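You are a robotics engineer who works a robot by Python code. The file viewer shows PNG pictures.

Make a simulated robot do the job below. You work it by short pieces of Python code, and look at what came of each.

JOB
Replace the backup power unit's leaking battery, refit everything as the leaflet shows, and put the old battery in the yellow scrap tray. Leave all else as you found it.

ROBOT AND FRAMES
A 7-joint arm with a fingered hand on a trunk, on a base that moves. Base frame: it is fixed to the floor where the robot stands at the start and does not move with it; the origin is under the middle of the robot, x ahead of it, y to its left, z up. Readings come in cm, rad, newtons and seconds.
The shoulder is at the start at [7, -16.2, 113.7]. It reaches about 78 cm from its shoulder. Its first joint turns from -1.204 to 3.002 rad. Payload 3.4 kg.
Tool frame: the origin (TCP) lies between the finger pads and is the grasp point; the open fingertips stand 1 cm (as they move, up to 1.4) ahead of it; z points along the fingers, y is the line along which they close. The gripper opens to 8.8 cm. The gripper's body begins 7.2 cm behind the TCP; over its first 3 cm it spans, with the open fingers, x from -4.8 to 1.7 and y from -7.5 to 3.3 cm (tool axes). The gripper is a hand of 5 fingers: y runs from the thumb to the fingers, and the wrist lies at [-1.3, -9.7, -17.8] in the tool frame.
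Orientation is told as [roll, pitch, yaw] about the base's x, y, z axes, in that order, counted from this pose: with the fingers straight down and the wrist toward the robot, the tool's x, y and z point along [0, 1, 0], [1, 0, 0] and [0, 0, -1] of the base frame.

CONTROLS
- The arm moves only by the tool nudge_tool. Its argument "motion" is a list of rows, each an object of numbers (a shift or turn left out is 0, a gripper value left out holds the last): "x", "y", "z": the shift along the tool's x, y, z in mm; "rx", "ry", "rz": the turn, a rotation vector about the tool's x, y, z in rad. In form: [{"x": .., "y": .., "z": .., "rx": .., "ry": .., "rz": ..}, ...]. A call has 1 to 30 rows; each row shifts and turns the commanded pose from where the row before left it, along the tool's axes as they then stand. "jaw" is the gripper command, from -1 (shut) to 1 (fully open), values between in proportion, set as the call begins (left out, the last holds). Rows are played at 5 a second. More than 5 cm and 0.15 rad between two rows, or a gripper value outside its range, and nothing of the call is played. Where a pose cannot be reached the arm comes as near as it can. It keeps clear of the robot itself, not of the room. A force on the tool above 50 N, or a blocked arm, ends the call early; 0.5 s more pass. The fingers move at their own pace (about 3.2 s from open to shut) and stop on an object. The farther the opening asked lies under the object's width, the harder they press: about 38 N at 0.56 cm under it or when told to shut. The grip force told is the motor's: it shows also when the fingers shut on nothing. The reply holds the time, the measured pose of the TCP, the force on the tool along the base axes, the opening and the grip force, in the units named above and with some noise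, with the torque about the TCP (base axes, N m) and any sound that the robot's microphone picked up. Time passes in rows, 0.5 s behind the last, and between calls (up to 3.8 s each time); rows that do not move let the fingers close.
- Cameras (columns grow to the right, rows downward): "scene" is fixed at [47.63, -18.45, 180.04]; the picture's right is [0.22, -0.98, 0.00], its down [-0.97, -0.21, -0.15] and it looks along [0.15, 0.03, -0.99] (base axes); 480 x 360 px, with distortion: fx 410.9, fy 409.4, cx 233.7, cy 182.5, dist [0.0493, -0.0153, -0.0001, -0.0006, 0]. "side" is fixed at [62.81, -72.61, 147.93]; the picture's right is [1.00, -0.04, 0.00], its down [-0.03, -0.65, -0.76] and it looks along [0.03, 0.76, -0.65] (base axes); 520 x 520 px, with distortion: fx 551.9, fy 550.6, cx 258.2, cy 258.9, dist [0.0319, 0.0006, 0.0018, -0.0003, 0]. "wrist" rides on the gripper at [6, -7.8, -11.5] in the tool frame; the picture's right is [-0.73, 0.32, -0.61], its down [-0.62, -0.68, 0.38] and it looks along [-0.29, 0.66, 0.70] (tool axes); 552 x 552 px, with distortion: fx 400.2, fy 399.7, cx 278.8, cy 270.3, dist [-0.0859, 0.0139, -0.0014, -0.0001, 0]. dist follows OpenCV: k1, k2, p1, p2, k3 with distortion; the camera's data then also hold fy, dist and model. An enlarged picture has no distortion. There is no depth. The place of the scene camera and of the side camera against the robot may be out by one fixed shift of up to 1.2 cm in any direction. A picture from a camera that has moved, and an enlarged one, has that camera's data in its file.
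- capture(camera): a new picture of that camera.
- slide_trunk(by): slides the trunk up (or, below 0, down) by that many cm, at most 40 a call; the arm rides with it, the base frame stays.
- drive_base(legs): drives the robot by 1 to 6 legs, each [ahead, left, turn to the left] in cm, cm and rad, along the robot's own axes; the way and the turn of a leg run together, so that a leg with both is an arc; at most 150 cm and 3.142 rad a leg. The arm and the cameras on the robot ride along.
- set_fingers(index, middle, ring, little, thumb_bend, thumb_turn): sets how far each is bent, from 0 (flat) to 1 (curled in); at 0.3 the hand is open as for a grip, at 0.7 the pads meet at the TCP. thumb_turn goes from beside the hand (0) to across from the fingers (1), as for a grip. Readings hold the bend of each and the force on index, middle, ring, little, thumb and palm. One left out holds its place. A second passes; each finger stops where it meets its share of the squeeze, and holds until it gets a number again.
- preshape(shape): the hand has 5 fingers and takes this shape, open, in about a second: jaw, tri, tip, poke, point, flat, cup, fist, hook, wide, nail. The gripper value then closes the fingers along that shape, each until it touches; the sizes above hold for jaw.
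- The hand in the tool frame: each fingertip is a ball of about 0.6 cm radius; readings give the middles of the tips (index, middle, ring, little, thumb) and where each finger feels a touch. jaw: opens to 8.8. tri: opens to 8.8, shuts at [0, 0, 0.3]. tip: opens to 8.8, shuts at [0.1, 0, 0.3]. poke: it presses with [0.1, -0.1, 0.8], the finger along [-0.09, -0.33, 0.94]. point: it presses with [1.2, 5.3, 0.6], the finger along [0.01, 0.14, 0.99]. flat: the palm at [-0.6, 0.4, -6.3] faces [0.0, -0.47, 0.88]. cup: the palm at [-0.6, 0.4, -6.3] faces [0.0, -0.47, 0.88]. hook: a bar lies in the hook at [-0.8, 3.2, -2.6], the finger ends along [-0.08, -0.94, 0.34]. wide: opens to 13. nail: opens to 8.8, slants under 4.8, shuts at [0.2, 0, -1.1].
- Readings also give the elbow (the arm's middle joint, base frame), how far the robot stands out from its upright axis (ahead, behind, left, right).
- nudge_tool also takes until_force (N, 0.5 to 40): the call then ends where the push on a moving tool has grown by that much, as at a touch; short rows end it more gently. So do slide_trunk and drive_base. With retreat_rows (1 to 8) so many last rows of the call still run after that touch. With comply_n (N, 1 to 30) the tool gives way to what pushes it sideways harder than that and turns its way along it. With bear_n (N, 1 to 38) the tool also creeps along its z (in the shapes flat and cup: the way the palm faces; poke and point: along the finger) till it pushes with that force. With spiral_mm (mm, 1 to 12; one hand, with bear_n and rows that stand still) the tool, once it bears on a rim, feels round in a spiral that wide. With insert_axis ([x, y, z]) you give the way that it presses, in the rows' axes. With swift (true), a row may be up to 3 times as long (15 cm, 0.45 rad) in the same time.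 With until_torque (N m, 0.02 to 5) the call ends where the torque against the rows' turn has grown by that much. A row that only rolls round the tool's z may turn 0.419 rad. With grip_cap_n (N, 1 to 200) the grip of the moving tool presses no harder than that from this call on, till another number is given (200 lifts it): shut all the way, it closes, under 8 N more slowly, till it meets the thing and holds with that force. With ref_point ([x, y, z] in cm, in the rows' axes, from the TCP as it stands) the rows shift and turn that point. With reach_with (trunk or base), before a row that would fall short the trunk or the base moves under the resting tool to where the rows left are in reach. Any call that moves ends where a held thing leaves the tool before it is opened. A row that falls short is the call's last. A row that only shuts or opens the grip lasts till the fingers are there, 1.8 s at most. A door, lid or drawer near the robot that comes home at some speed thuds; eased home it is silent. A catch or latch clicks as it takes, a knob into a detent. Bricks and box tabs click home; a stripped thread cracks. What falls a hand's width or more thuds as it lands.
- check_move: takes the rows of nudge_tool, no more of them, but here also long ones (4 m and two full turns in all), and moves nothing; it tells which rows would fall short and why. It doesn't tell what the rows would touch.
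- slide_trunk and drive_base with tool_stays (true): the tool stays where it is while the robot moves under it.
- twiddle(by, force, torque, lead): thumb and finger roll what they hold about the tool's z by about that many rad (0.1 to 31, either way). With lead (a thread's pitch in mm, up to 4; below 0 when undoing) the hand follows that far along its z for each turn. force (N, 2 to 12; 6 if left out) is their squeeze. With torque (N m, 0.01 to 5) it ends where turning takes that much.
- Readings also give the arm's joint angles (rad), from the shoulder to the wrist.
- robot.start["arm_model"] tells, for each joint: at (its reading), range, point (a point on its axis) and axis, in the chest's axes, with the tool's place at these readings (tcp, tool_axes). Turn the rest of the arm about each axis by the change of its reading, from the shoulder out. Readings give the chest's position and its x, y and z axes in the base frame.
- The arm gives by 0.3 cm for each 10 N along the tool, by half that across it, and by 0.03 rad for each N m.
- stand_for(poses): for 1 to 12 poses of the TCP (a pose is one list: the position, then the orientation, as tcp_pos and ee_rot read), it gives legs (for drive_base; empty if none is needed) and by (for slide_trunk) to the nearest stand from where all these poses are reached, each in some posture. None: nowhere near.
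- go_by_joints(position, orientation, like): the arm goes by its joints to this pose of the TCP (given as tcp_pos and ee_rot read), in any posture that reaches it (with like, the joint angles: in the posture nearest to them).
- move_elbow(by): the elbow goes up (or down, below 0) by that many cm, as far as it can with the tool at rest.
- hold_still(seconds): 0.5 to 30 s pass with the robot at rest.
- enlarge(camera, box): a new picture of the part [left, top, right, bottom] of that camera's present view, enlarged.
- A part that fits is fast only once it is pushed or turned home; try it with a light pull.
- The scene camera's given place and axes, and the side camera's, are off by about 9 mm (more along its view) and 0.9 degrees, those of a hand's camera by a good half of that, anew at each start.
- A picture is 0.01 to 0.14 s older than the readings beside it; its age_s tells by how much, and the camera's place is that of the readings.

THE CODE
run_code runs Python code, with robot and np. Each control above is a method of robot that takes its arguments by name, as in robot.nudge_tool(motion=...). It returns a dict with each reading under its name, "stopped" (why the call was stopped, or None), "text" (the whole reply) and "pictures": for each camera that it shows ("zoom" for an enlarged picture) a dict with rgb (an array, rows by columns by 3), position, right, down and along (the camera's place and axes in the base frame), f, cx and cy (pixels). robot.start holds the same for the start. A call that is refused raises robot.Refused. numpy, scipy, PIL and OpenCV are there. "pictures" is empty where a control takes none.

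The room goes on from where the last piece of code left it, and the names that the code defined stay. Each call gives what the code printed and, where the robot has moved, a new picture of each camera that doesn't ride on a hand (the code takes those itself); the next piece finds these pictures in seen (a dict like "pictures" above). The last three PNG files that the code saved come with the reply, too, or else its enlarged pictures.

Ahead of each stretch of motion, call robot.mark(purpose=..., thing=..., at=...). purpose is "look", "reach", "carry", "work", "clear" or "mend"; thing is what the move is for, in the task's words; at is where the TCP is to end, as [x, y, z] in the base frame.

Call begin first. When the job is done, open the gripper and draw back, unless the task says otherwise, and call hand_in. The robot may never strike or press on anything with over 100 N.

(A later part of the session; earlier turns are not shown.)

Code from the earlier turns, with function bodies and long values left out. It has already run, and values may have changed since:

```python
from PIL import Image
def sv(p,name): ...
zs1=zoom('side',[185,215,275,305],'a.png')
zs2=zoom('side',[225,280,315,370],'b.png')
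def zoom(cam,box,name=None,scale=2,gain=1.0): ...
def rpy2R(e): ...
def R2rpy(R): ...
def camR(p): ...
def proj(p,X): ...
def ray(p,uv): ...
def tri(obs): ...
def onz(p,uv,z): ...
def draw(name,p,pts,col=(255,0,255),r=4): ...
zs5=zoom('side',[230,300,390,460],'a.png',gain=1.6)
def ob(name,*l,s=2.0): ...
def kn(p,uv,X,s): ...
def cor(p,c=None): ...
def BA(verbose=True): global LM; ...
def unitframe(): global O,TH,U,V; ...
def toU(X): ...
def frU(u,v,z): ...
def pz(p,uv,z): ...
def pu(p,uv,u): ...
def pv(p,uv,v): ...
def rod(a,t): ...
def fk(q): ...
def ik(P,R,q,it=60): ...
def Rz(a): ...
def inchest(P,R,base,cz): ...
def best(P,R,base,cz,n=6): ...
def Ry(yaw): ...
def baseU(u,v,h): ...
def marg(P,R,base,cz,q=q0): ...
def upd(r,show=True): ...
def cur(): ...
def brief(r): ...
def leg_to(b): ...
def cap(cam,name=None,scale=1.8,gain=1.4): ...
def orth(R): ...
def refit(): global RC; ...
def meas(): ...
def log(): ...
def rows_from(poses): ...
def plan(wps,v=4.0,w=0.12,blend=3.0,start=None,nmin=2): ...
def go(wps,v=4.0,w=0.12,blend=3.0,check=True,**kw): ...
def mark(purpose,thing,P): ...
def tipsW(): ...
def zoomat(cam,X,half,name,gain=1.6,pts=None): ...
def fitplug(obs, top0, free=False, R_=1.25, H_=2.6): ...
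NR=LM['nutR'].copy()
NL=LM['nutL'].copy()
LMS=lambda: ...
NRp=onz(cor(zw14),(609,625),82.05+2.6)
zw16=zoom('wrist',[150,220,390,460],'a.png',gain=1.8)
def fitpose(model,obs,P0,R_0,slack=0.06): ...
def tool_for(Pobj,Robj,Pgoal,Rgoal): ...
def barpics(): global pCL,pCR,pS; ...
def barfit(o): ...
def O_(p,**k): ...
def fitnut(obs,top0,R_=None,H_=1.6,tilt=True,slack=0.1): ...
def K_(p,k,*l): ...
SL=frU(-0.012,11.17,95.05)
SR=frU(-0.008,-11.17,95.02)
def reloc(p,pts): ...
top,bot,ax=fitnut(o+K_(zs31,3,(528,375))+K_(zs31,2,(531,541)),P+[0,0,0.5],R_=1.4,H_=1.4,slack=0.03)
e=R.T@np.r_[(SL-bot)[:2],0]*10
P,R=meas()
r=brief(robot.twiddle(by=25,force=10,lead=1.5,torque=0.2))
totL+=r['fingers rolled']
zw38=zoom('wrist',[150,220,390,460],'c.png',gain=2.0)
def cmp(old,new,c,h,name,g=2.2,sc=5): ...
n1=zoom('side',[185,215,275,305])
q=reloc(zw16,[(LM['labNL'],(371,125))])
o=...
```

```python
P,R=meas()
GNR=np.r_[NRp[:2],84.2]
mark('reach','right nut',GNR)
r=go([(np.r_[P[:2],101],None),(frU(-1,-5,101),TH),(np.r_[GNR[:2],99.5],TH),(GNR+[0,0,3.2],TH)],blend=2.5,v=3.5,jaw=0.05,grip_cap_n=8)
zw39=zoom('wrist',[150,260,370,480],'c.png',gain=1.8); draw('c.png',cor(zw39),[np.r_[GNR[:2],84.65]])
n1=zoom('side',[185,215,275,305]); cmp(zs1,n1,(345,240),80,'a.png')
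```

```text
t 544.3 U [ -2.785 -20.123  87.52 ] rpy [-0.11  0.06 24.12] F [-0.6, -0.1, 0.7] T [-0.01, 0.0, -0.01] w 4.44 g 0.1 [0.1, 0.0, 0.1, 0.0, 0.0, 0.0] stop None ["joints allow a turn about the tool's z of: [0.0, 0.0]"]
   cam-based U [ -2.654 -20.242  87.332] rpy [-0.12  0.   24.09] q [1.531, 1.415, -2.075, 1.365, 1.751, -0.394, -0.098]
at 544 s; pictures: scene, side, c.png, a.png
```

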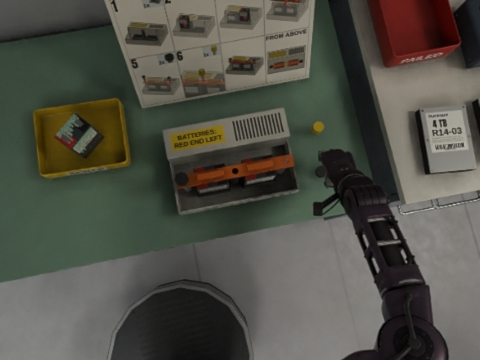

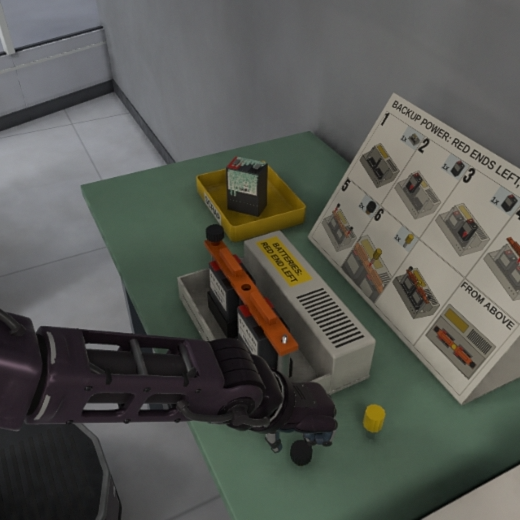

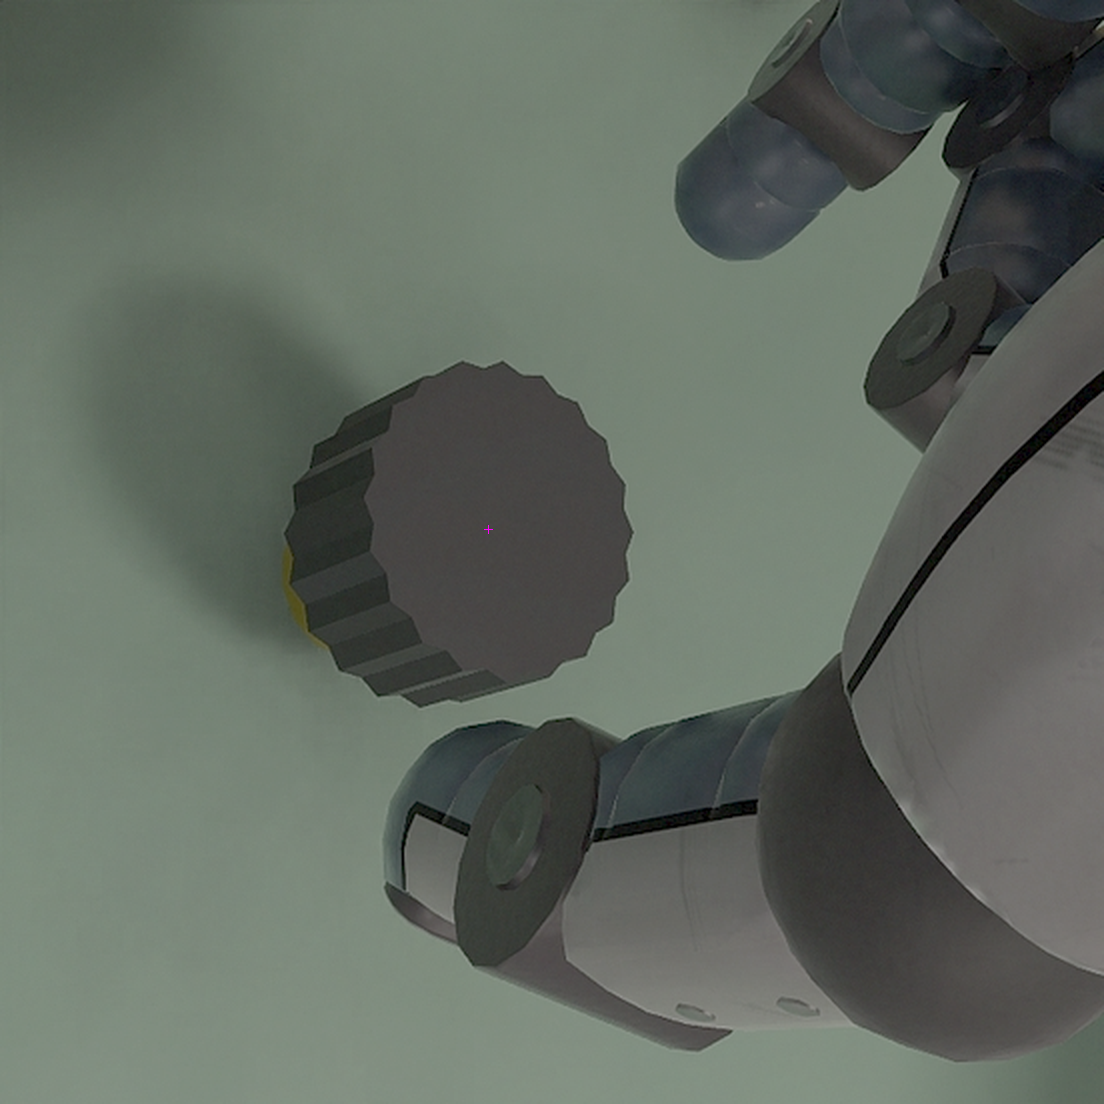

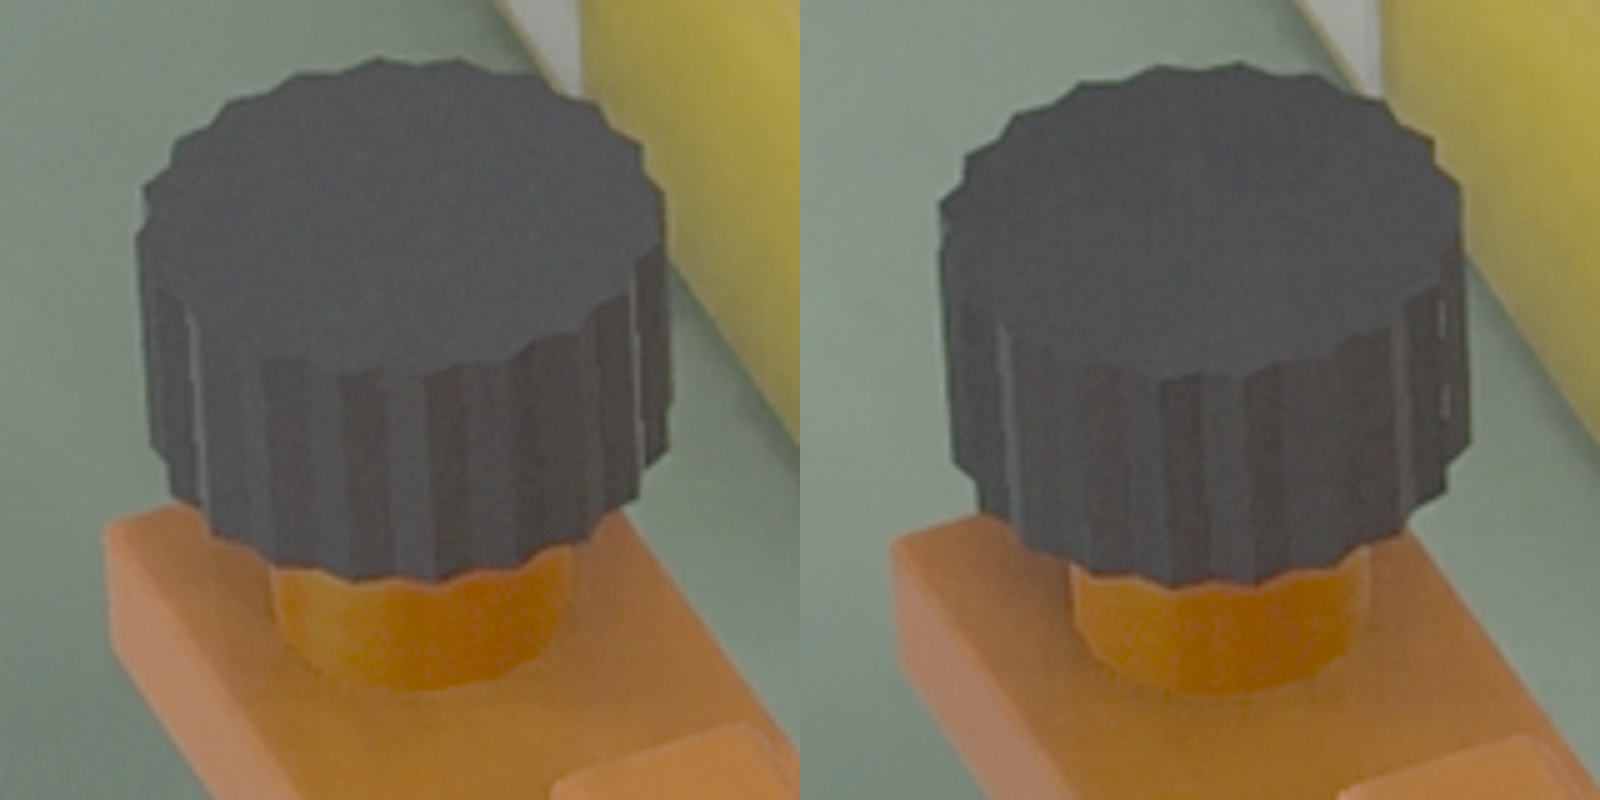

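```python
o=K_(zw39,0,(424,377),(462,361),(502,361),(542,375),(577,402),(606,439),(625,484),(633,532),(630,580),(614,623),(587,657),(551,677),(462,671),(421,644),(389,603),(369,552),(363,499),(370,448),(392,406))+K_(zw39,1,(313,445),(293,486),(285,533),(290,583),(309,630),(339,669),(378,696),(420,707))
top,bot,ax=fitnut(o,onz(cor(zw39),(498,522),84.65),R_=1.4,H_=1.4,tilt=False)
GNR=np.r_[top[:2],top[2]-0.42]
r=go([(GNR,TH)],v=0.9,jaw=-0.1)
r=brief(robot.nudge_tool(motion=[{}],jaw=-1)); log(); print(r['fingertips'])
zw40=zoom('wrist',[150,220,390,460],'a.png',gain=1.8)
if r['grip_force']>5 and r['width']>1.8:
    P,R=meas(); YS3=np.radians(40)
    mark('carry','right nut',SR+[0,0,1.5])
    r=go([(np.r_[P[:2],99.5],TH+0.08),(np.r_[SR[:2],99.5],YS3),(np.r_[SR[:2],97.9],YS3)],blend=2.5,v=3,w=0.1); print(r['fingertips'])
zs33=zoomat('side',SR+[0,0,1],43,'b.png',gain=2.0,pts=[SR])
zw41=zoom('wrist',[150,220,390,460],'c.png',gain=2.0); draw('c.png',cor(zw41),[SR]+[LM[n] for n in ('ventNL','ventFL','ventNR','ventFR','RredNR','labNR')])
```

```text
rms 0.64 [ 1.4   1.38  0.   -0.    0.  ] top [ -2.389 -20.547  84.479] bottom [ -2.389 -20.547  81.879] tilt u,v [-0.002 -0.   ] phase 15.674005721680683
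t 545.9 U [ -2.263 -20.62   84.3  ] rpy [-0.11  0.06 24.12] F [0.4, -0.7, -0.2] T [0.04, -0.02, 0.02] w 3.94 g 0.0 [0.0, 0.0, 0.0, 0.1, 0.0, 0.0] stop None ["joints allow a turn about the tool's z of: [0.0, 0.0]"]
   cam-based U [ -2.251 -20.741  84.102] rpy [-0.11 -0.01 24.08] q [1.388, 1.344, -2.039, 1.257, 1.946, -0.307, -0.269]
t 547.5 U [ -2.278 -20.581  84.28 ] rpy [-0.11  0.   23.95] F [-0.4, -0.4, 0.3] T [-0.01, 0.02, 0.01] w 2.58 g 7.9 [6.9, 0.0, 0.1, 0.0, 6.8, 0.0] stop None ['mean force: [0.24, -0.05, 0.05]', 'touch: [[0.0, 1.28, 0.28], -, -, -, [0.1, -1.46, 0.11]]', "joints allow a turn about the tool's z of: [0.0, 0.0]"]
   cam-based U [ -2.271 -20.704  84.081] rpy [-0.1  -0.   24.05] q [1.389, 1.344, -2.04, 1.258, 1.941, -0.305, -0.264]
[[0.03, 1.66, 0.32], [-0.74, -0.31, -4.38], [-2.04, -0.61, -5.15], [-2.97, -0.6, -5.39], [-0.02, -1.9, 0.24]]
t 550.3 U [  0.022 -11.047  98.14 ] rpy [ 0.29 -0.06 39.99] F [0.5, -0.2, -0.7] T [0.0, -0.01, -0.01] w 2.47 g 8.1 [7.2, 0.0, 0.0, 0.1, 7.2, 0.1] stop None ['touch: [[-0.01, 1.31, 0.33], -, -, -, [0.12, -1.41, 0.17]]', "joints allow a turn about the tool's z of: [1.92, -1.047]"]
   cam-based U [  0.169 -11.119  98.045] rpy [ 0.19 -0.03 39.91] q [1.637, 1.424, -1.785, 1.602, 1.635, -0.777, -0.094]
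[[-0.02, 1.75, 0.28], [-0.69, -0.24, -4.88], [-2.14, -0.37, -5.52], [-3.14, -0.35, -5.96], [-0.02, -1.9, 0.24]]
at 550 s; pictures: scene, side, a.png, b.png, c.png
```

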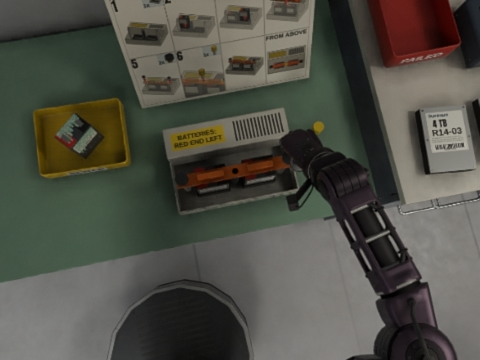

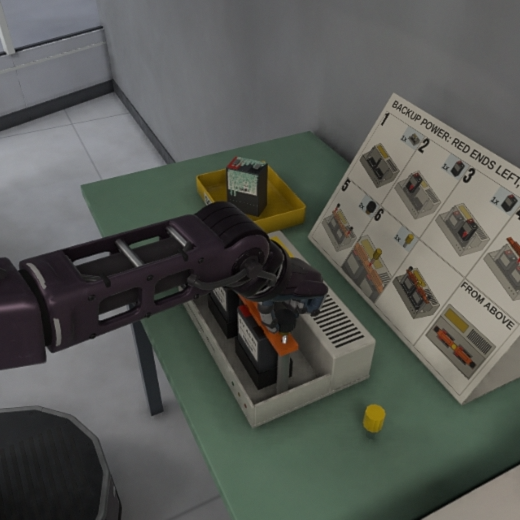

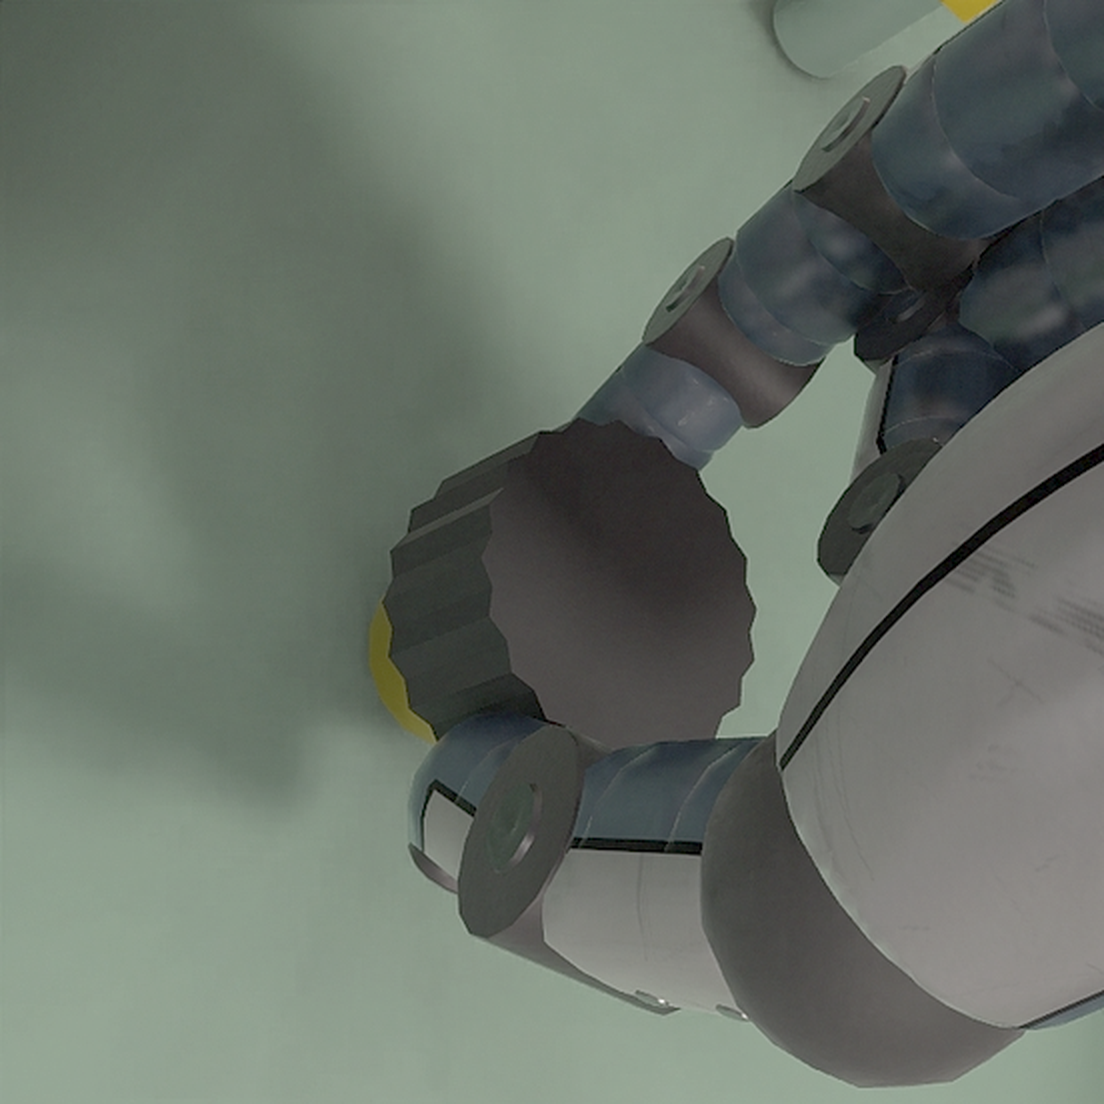

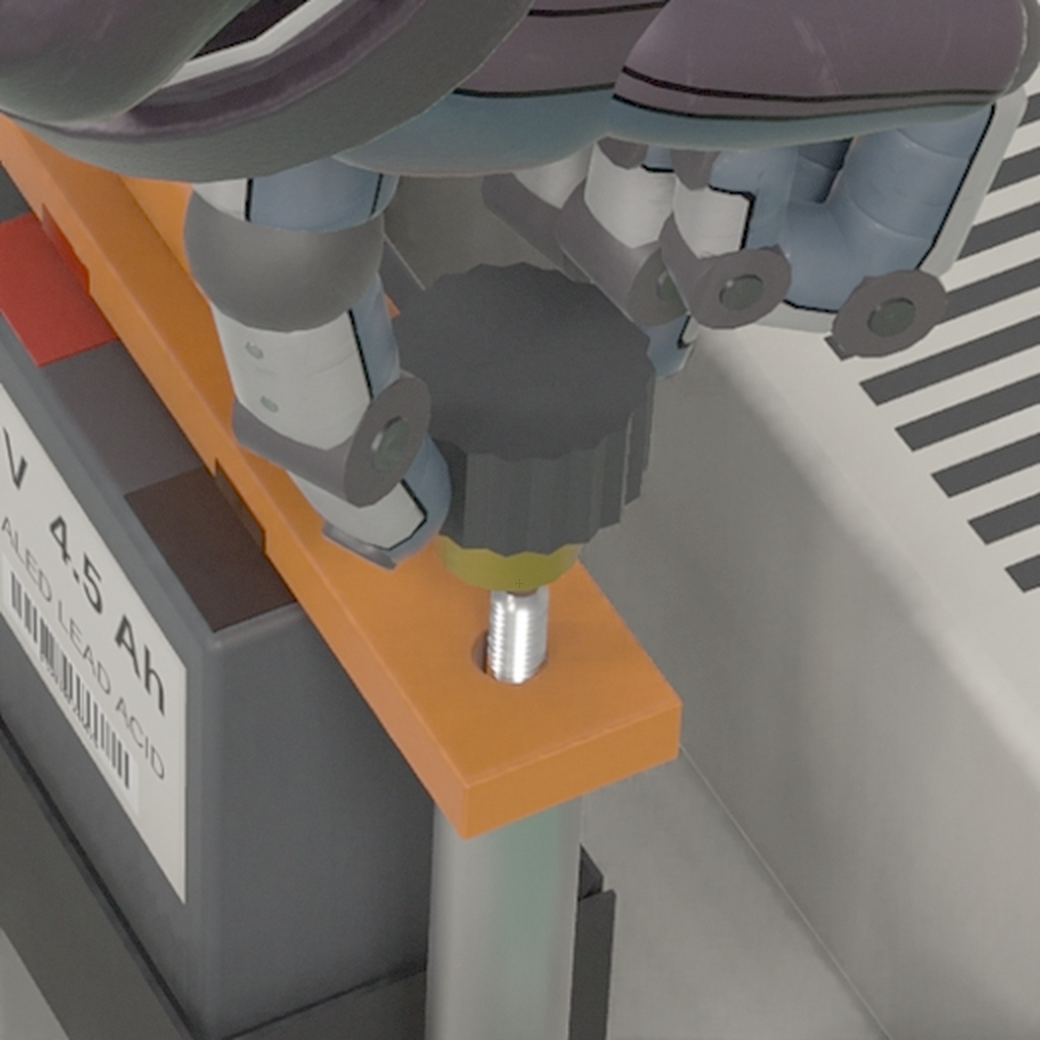

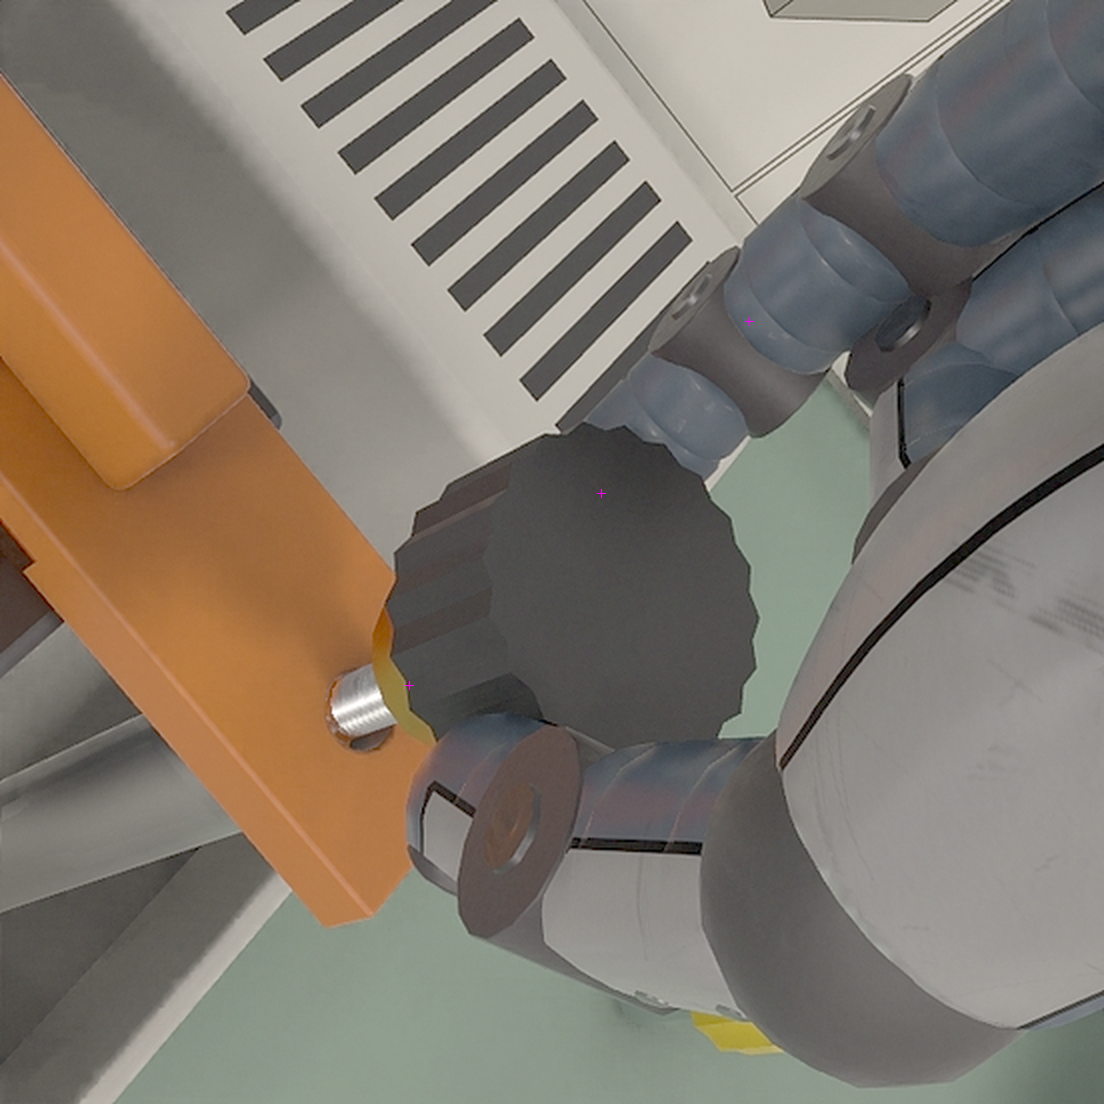

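```python
pv_=0.87
q=reloc(zw41,[(LM['ventNR']+2*pv_*V,(536,401)),(LM['ventFR']+2*pv_*V,(691,238)),(LM['ventNR']+9*pv_*V,(281,81)),(np.r_[SR[:2],93.98],(358,705))])
o=K_(q,0,(544,434),(582,422),(625,426),(665,444),(703,476),(732,517),(751,567),(759,618),(756,669),(742,714),(513,462),(492,503),(483,555),(488,613),(507,672))+K_(q,1,(445,486),(415,512),(394,554),(385,604),(389,658),(408,710))
P,R=meas()
t1=fitnut(o,P+[0,0,0.5],R_=1.4,H_=1.4)
top,bot,ax=fitnut(o+K_(zs33,3,(520,361))+K_(zs33,2,(510,540))+K_(zs33,1,(464,548),(504,555),(546,554),(586,542),(619,522),(642,496)),P+[0,0,0.5],R_=1.4,H_=1.4,slack=0.03)
e=R.T@np.r_[(SR-bot)[:2],0]*10; print(e)
if np.abs(e).max()<3.5 and ax[2]>np.cos(np.radians(3)):
    r=brief(robot.nudge_tool(motion=[{'x':float(e[0]*.6),'y':float(e[1]*.6),'z':1},{'x':float(e[0]*.4),'y':float(e[1]*.4),'z':1.5}]+[{'z':1.0}]*16,until_force=2.5)); log(); print(r['fingertips'])
zs34=zoomat('side',SR+[0,0,1],43,'b.png',gain=2.0,pts=[SR,NR])
zw42=zoom('wrist',[150,220,390,460],'c.png',gain=2.0)
```

```text
reloc [-0.447 -0.008  0.68  -0.001  0.007  0.005] [ -0.697   4.079  -1.477   9.083 -12.797 -12.326  10.806  -0.053]
rms 0.99 [ 1.4    1.401 -0.    -0.    -0.   ] top [ -0.511 -10.843  99.063] bottom [ -0.567 -10.839  96.464] tilt u,v [ 1.233 -0.09 ] phase 10.891768128099544
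rms 3.03 [ 1.4    1.402 -0.423  0.315  0.4  ] top [ -0.23  -11.31   98.632] bottom [ -0.283 -11.319  96.032] tilt u,v [1.155 0.207] phase 10.708430274819962
[0.691 3.049 0.004]
t 552.8 U [  0.238 -10.859  97.26 ] rpy [ 0.34  0.   39.88] F [-0.3, 0.1, 0.5] T [-0.01, 0.02, -0.01] w 2.3 g 8.2 [7.0, 0.0, 0.0, 0.0, 6.9, 0.0] stop stopped in row 10: the force on the tool changed by as much as was asked; the commanded pose now lies on the row's line, as far along as the tool got ['touch: [[0.04, 1.32, 0.33], -, -, -, [-0.01, -1.51, 0.19]]', "joints allow a turn about the tool's z of: [1.92, -1.047]", "stopped in row 10: the force on the tool changed by as much as was asked; the commanded pose now lies on the row's line, as far along as the tool got"]
   cam-based U [  0.369 -10.889  97.196] rpy [ 0.3  -0.05 39.92] q [1.616, 1.415, -1.789, 1.595, 1.632, -0.754, -0.093]
[[-0.05, 1.65, 0.27], [-0.69, -0.24, -4.88], [-2.08, -0.29, -5.5], [-3.14, -0.35, -5.96], [-0.02, -1.9, 0.24]]
at 553 s; pictures: scene, side, b.png, c.png
```

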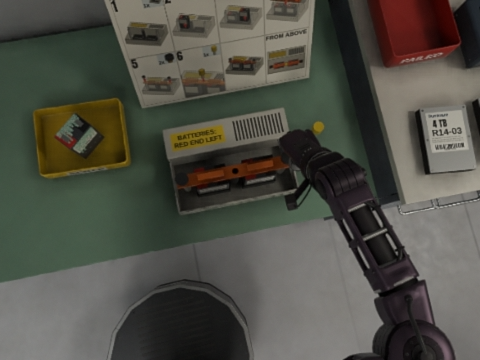

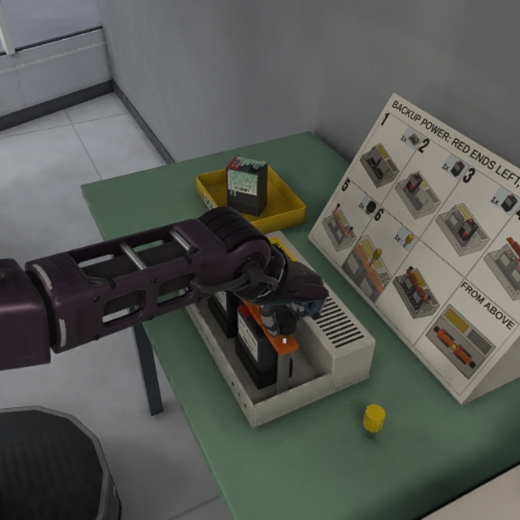

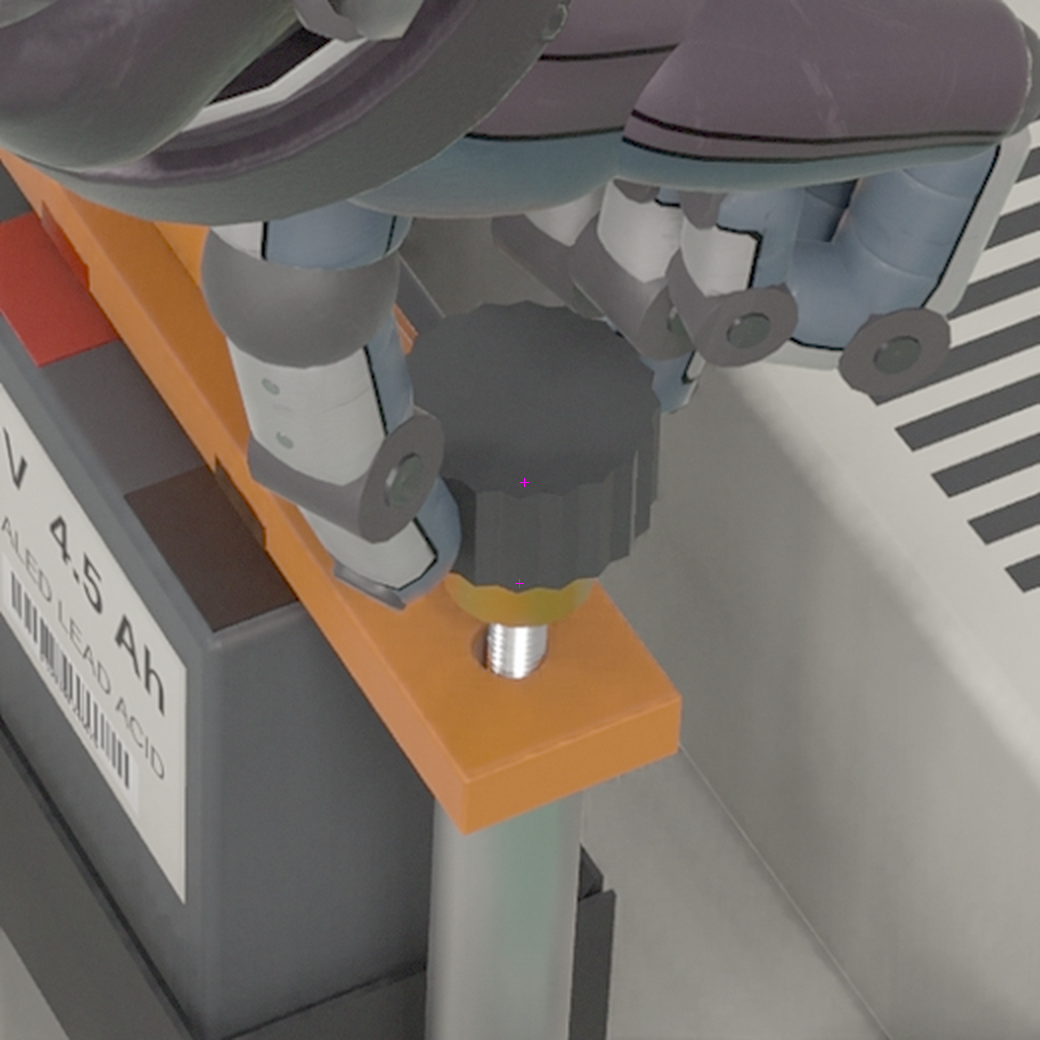

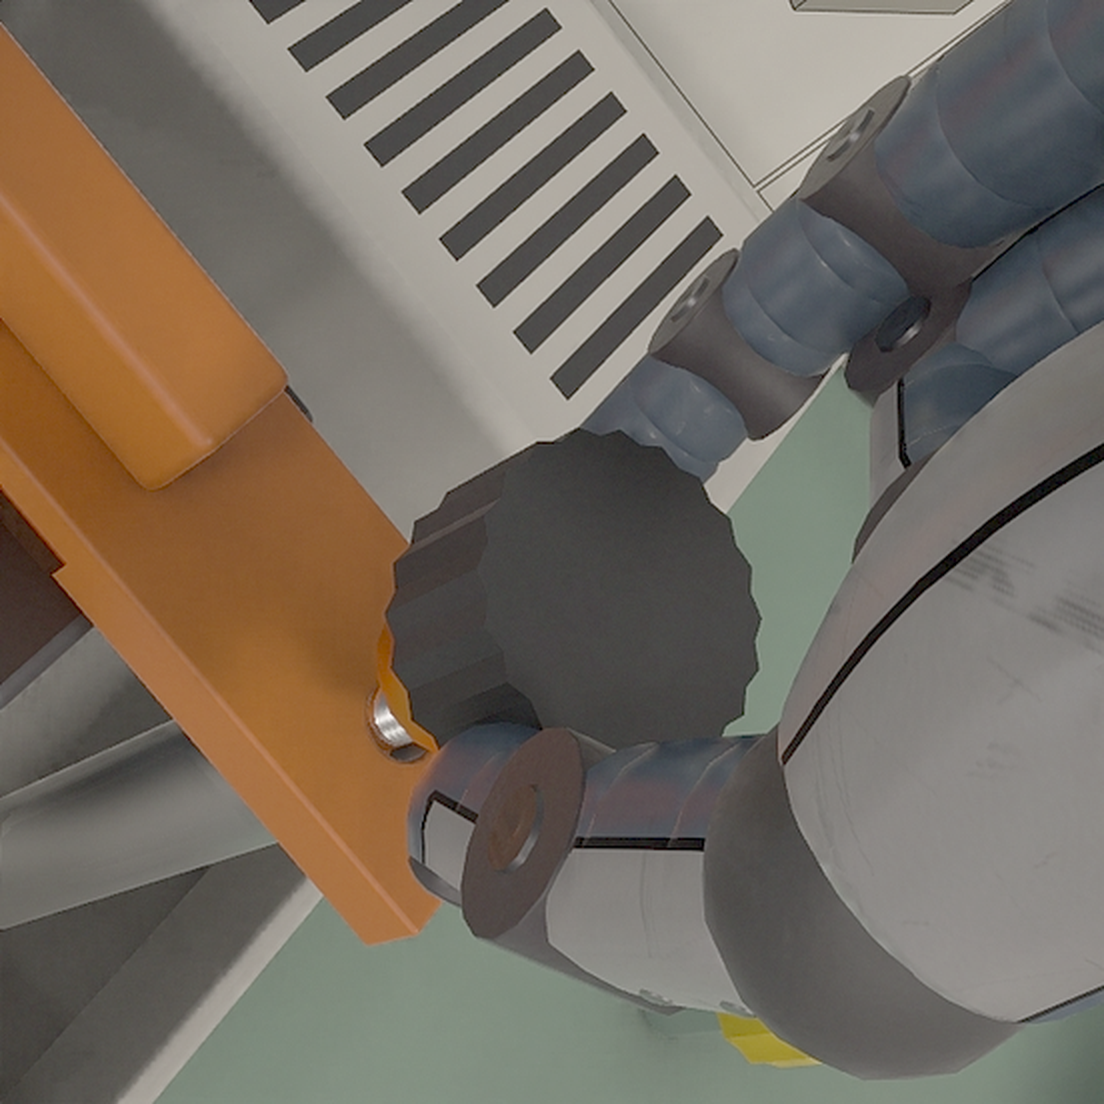

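```python
vv=[pz(zs5,uv,90.42) for uv in ((690,314),(669,287),(649,261),(628,235),(608,209),(588,184),(568,159),(549,134))]; pv_=np.polyfit(range(8),[x[1] for x in vv],1)[0]; print(pv_,vv[0])
q=reloc(zw41,[(LM['ventNR']+2*pv_*V,(536,401)),(LM['ventFR']+2*pv_*V,(691,238)),(LM['ventNR']+9*pv_*V,(281,81)),(np.r_[SR[:2],93.98],(358,705))])
o=[(q,uv,k) for _,uv,k in o]
P,R=meas()
t1=fitnut(o+K_(zs33,3,(520,361))+K_(zs33,1,(464,548),(504,555),(546,554),(586,542),(619,522),(642,496)),P+[0,0,1.2],R_=1.4,H_=1.4,slack=0.03)
q=reloc(zw42,[(LM['ventNR']+2*pv_*V,(568,399)),(LM['ventFR']+2*pv_*V,(722,234)),(LM['ventNR']+9*pv_*V,(306,72))])
o=K_(q,0,(539,442),(577,428),(620,431),(662,447),(700,478),(730,518),(752,568),(762,619),(760,670),(746,716))+K_(q,1,(443,493),(414,520),(393,563),(385,613),(391,667),(412,719))
t1=fitnut(o,P+[0,0,0.4],R_=1.4,H_=1.4)
top,bot,ax=fitnut(o+K_(zs34,3,(527,399))+K_(zs34,1,(474,584),(514,591),(557,589),(596,577),(630,556),(650,530)),P+[0,0,0.4],R_=1.4,H_=1.4,slack=0.03)
print(R.T@np.r_[(SR-bot)[:2],0]*10, R.T@ax)
```

```text
0.806810499687447 [  7.14  -12.647  90.42 ]
reloc [-0.036  0.001 -0.032 -0.001  0.001  0.   ] [-0.773  0.548  0.847  1.178 -1.742 -0.561  1.178 -0.681]
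rms 1.09 [1.4   1.401 0.01  0.031 0.046] top [ -0.102 -11.095  98.359] bottom [ -0.148 -11.097  95.76 ] tilt u,v [1.016 0.049] phase 10.573248617587645
reloc [-0.083 -0.094  0.086 -0.    -0.    -0.   ] [-0.526  0.776  1.317  0.191 -0.565 -0.777]
rms 0.89 [ 1.4  1.4  0.   0.  -0. ] top [  0.02  -10.945  97.665] bottom [  0.042 -10.985  95.065] tilt u,v [-0.485  0.877] phase 12.002228713384852
rms 1.14 [ 1.4    1.4   -0.041  0.034  0.027] top [  0.057 -10.987  97.639] bottom [  0.033 -11.047  95.039] tilt u,v [0.517 1.331] phase 11.429060045569607
[-1.072 -0.733 -0.006] [ 0.025  0.016 -1.   ]
at 553 s; pictures: none, as the robot has not moved
```

```python
bb=(bot+t1[1])/2; e=R.T@np.r_[(SR-bb)[:2],0]*10; print(e)
mark('mend','right nut',SR+[0,0,1.5])
r=brief(robot.nudge_tool(motion=[{'x':float(e[0]*.5),'y':float(e[1]*.5),'z':-0.6},{'x':float(e[0]*.5),'y':float(e[1]*.5)},{'z':0.5}]+[{'z':0.9}]*11,until_force=2.5)); log(); print(r['fingertips'])
zs34=zoomat('side',SR+[0,0,1],43,'b.png',gain=2.0,pts=[SR,NR])
zw42=zoom('wrist',[150,220,390,460],'c.png',gain=2.0)
```

```text
[-1.359 -0.859 -0.008]
t 556.1 U [  0.031 -10.953  96.66 ] rpy [ 0.34  0.   39.88] F [0.7, -0.3, 0.2] T [0.01, 0.01, -0.03] w 2.32 g 8.8 [7.3, 0.0, 0.0, 0.0, 7.0, 0.0] stop stopped in row 14: the force on the tool changed by as much as was asked; the commanded pose now lies on the row's line, as far along as the tool got ['touch: [[0.07, 1.29, 0.35], -, -, -, [0.03, -1.39, 0.17]]', "joints allow a turn about the tool's z of: [1.92, -1.047]", "stopped in row 14: the force on the tool changed by as much as was asked; the commanded pose now lies on the row's line, as far along as the tool got"]
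   cam-based U [  0.254 -11.135  96.507] rpy [ 0.12  0.   39.88] q [1.597, 1.414, -1.791, 1.587, 1.637, -0.733, -0.103]
[[0.03, 1.63, 0.32], [-0.69, -0.24, -4.88], [-2.08, -0.29, -5.5], [-3.14, -0.35, -5.96], [-0.11, -1.91, 0.18]]
at 556 s; pictures: scene, side, b.png, c.png
```

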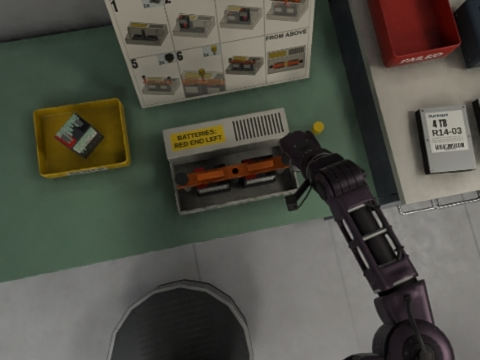

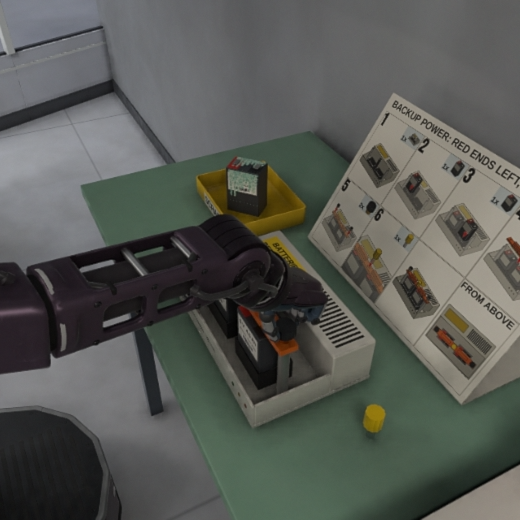

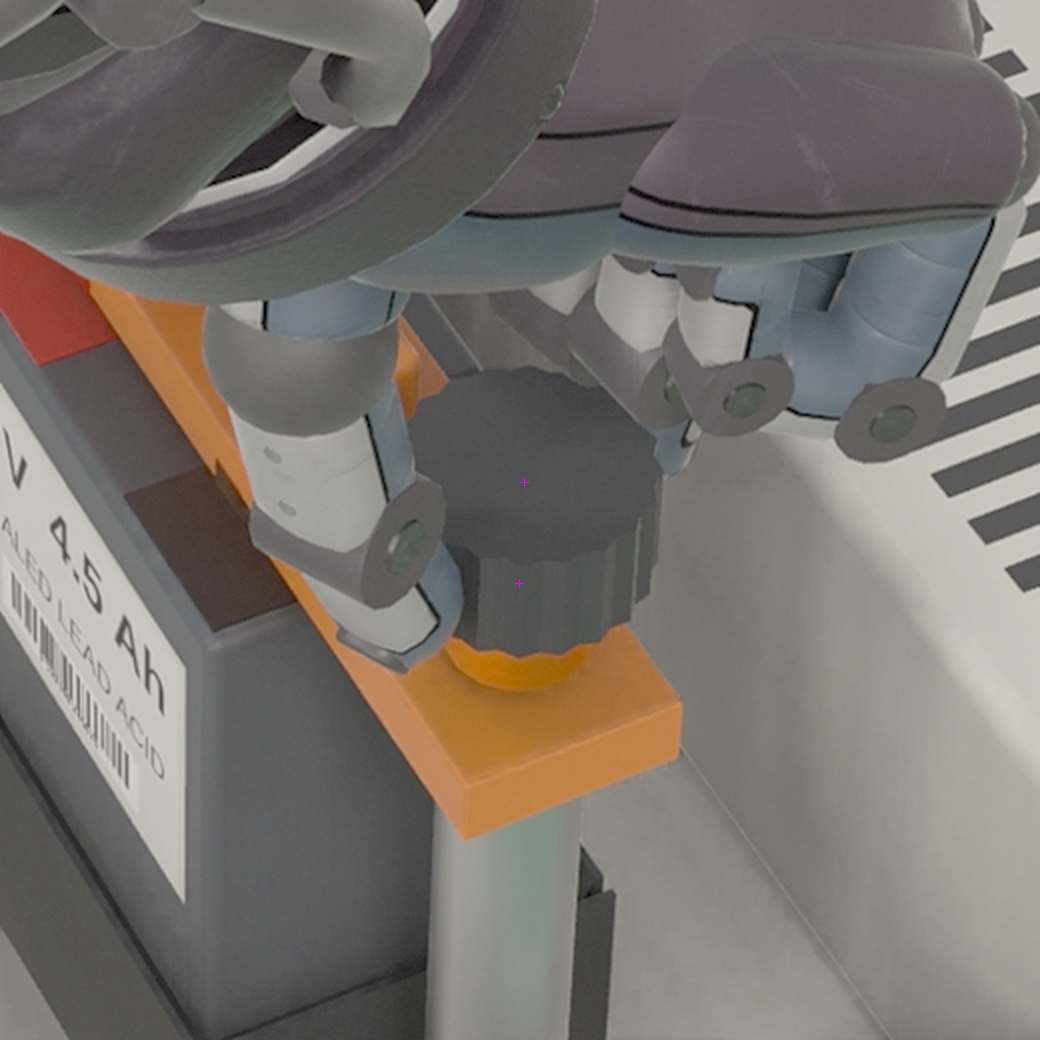

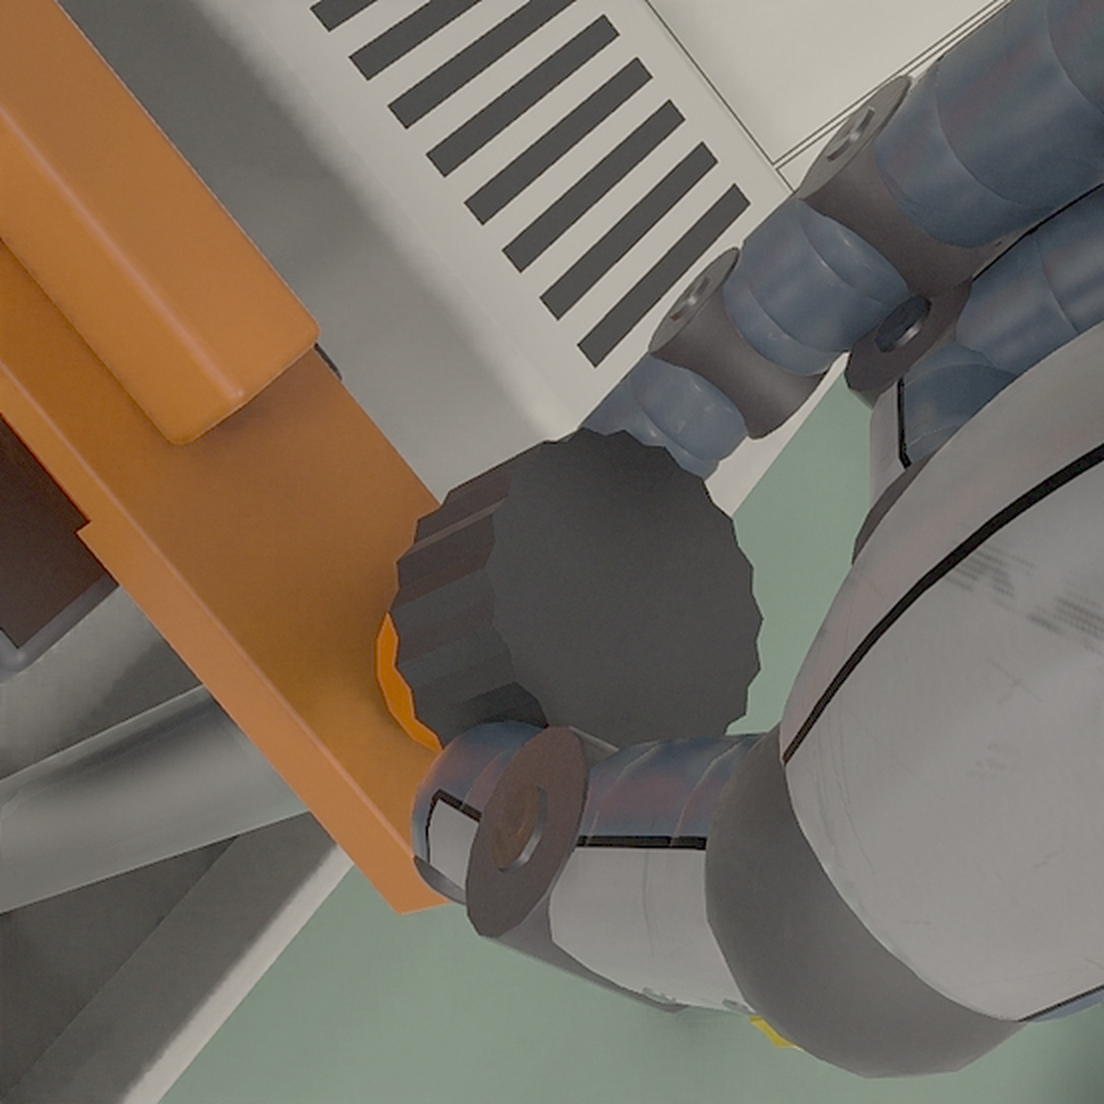

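```python
P,R=meas()
mark('work','right nut',P-[0,0,0.35])
r=brief(robot.twiddle(by=25,force=10,lead=1.25,torque=0.2)); log(); print(r['fingertips'])
zs35=zoomat('side',SR+[0,0,1],43,'b.png',gain=2.0,pts=[SR,NR])
zw43=zoom('wrist',[150,220,390,460],'c.png',gain=2.0)
n2=zoom('side',[225,280,315,370]); cmp(zs2,n2,(698,610),85,'a.png')
```

```text
t 640.2 U [ -0.18  -12.403  96.14 ] rpy [  0.11   0.11 -26.36] F [-0.2, 0.9, 0.2] T [0.0, 0.0, 0.0] w 5.41 g 0.1 [0.0, 0.0, 0.0, 0.1, 0.0, 0.0] stop None ['mean force: [0.17, -1.88, 0.65]', 'fingers rolled: 17.069', 'strokes: 24']
   cam-based U [ -0.155 -12.466  96.049] rpy [  0.22   0.06 -26.26] q [1.644, 1.283, -1.869, 1.775, 0.878, -1.29, 1.58]
[[0.09, 3.11, 0.38], [-0.81, -0.39, -4.05], [-2.09, -0.56, -4.59], [-3.01, -0.7, -5.27], [-0.01, -3.3, 0.24]]
at 640 s; pictures: scene, side, b.png, c.png, a.png
```

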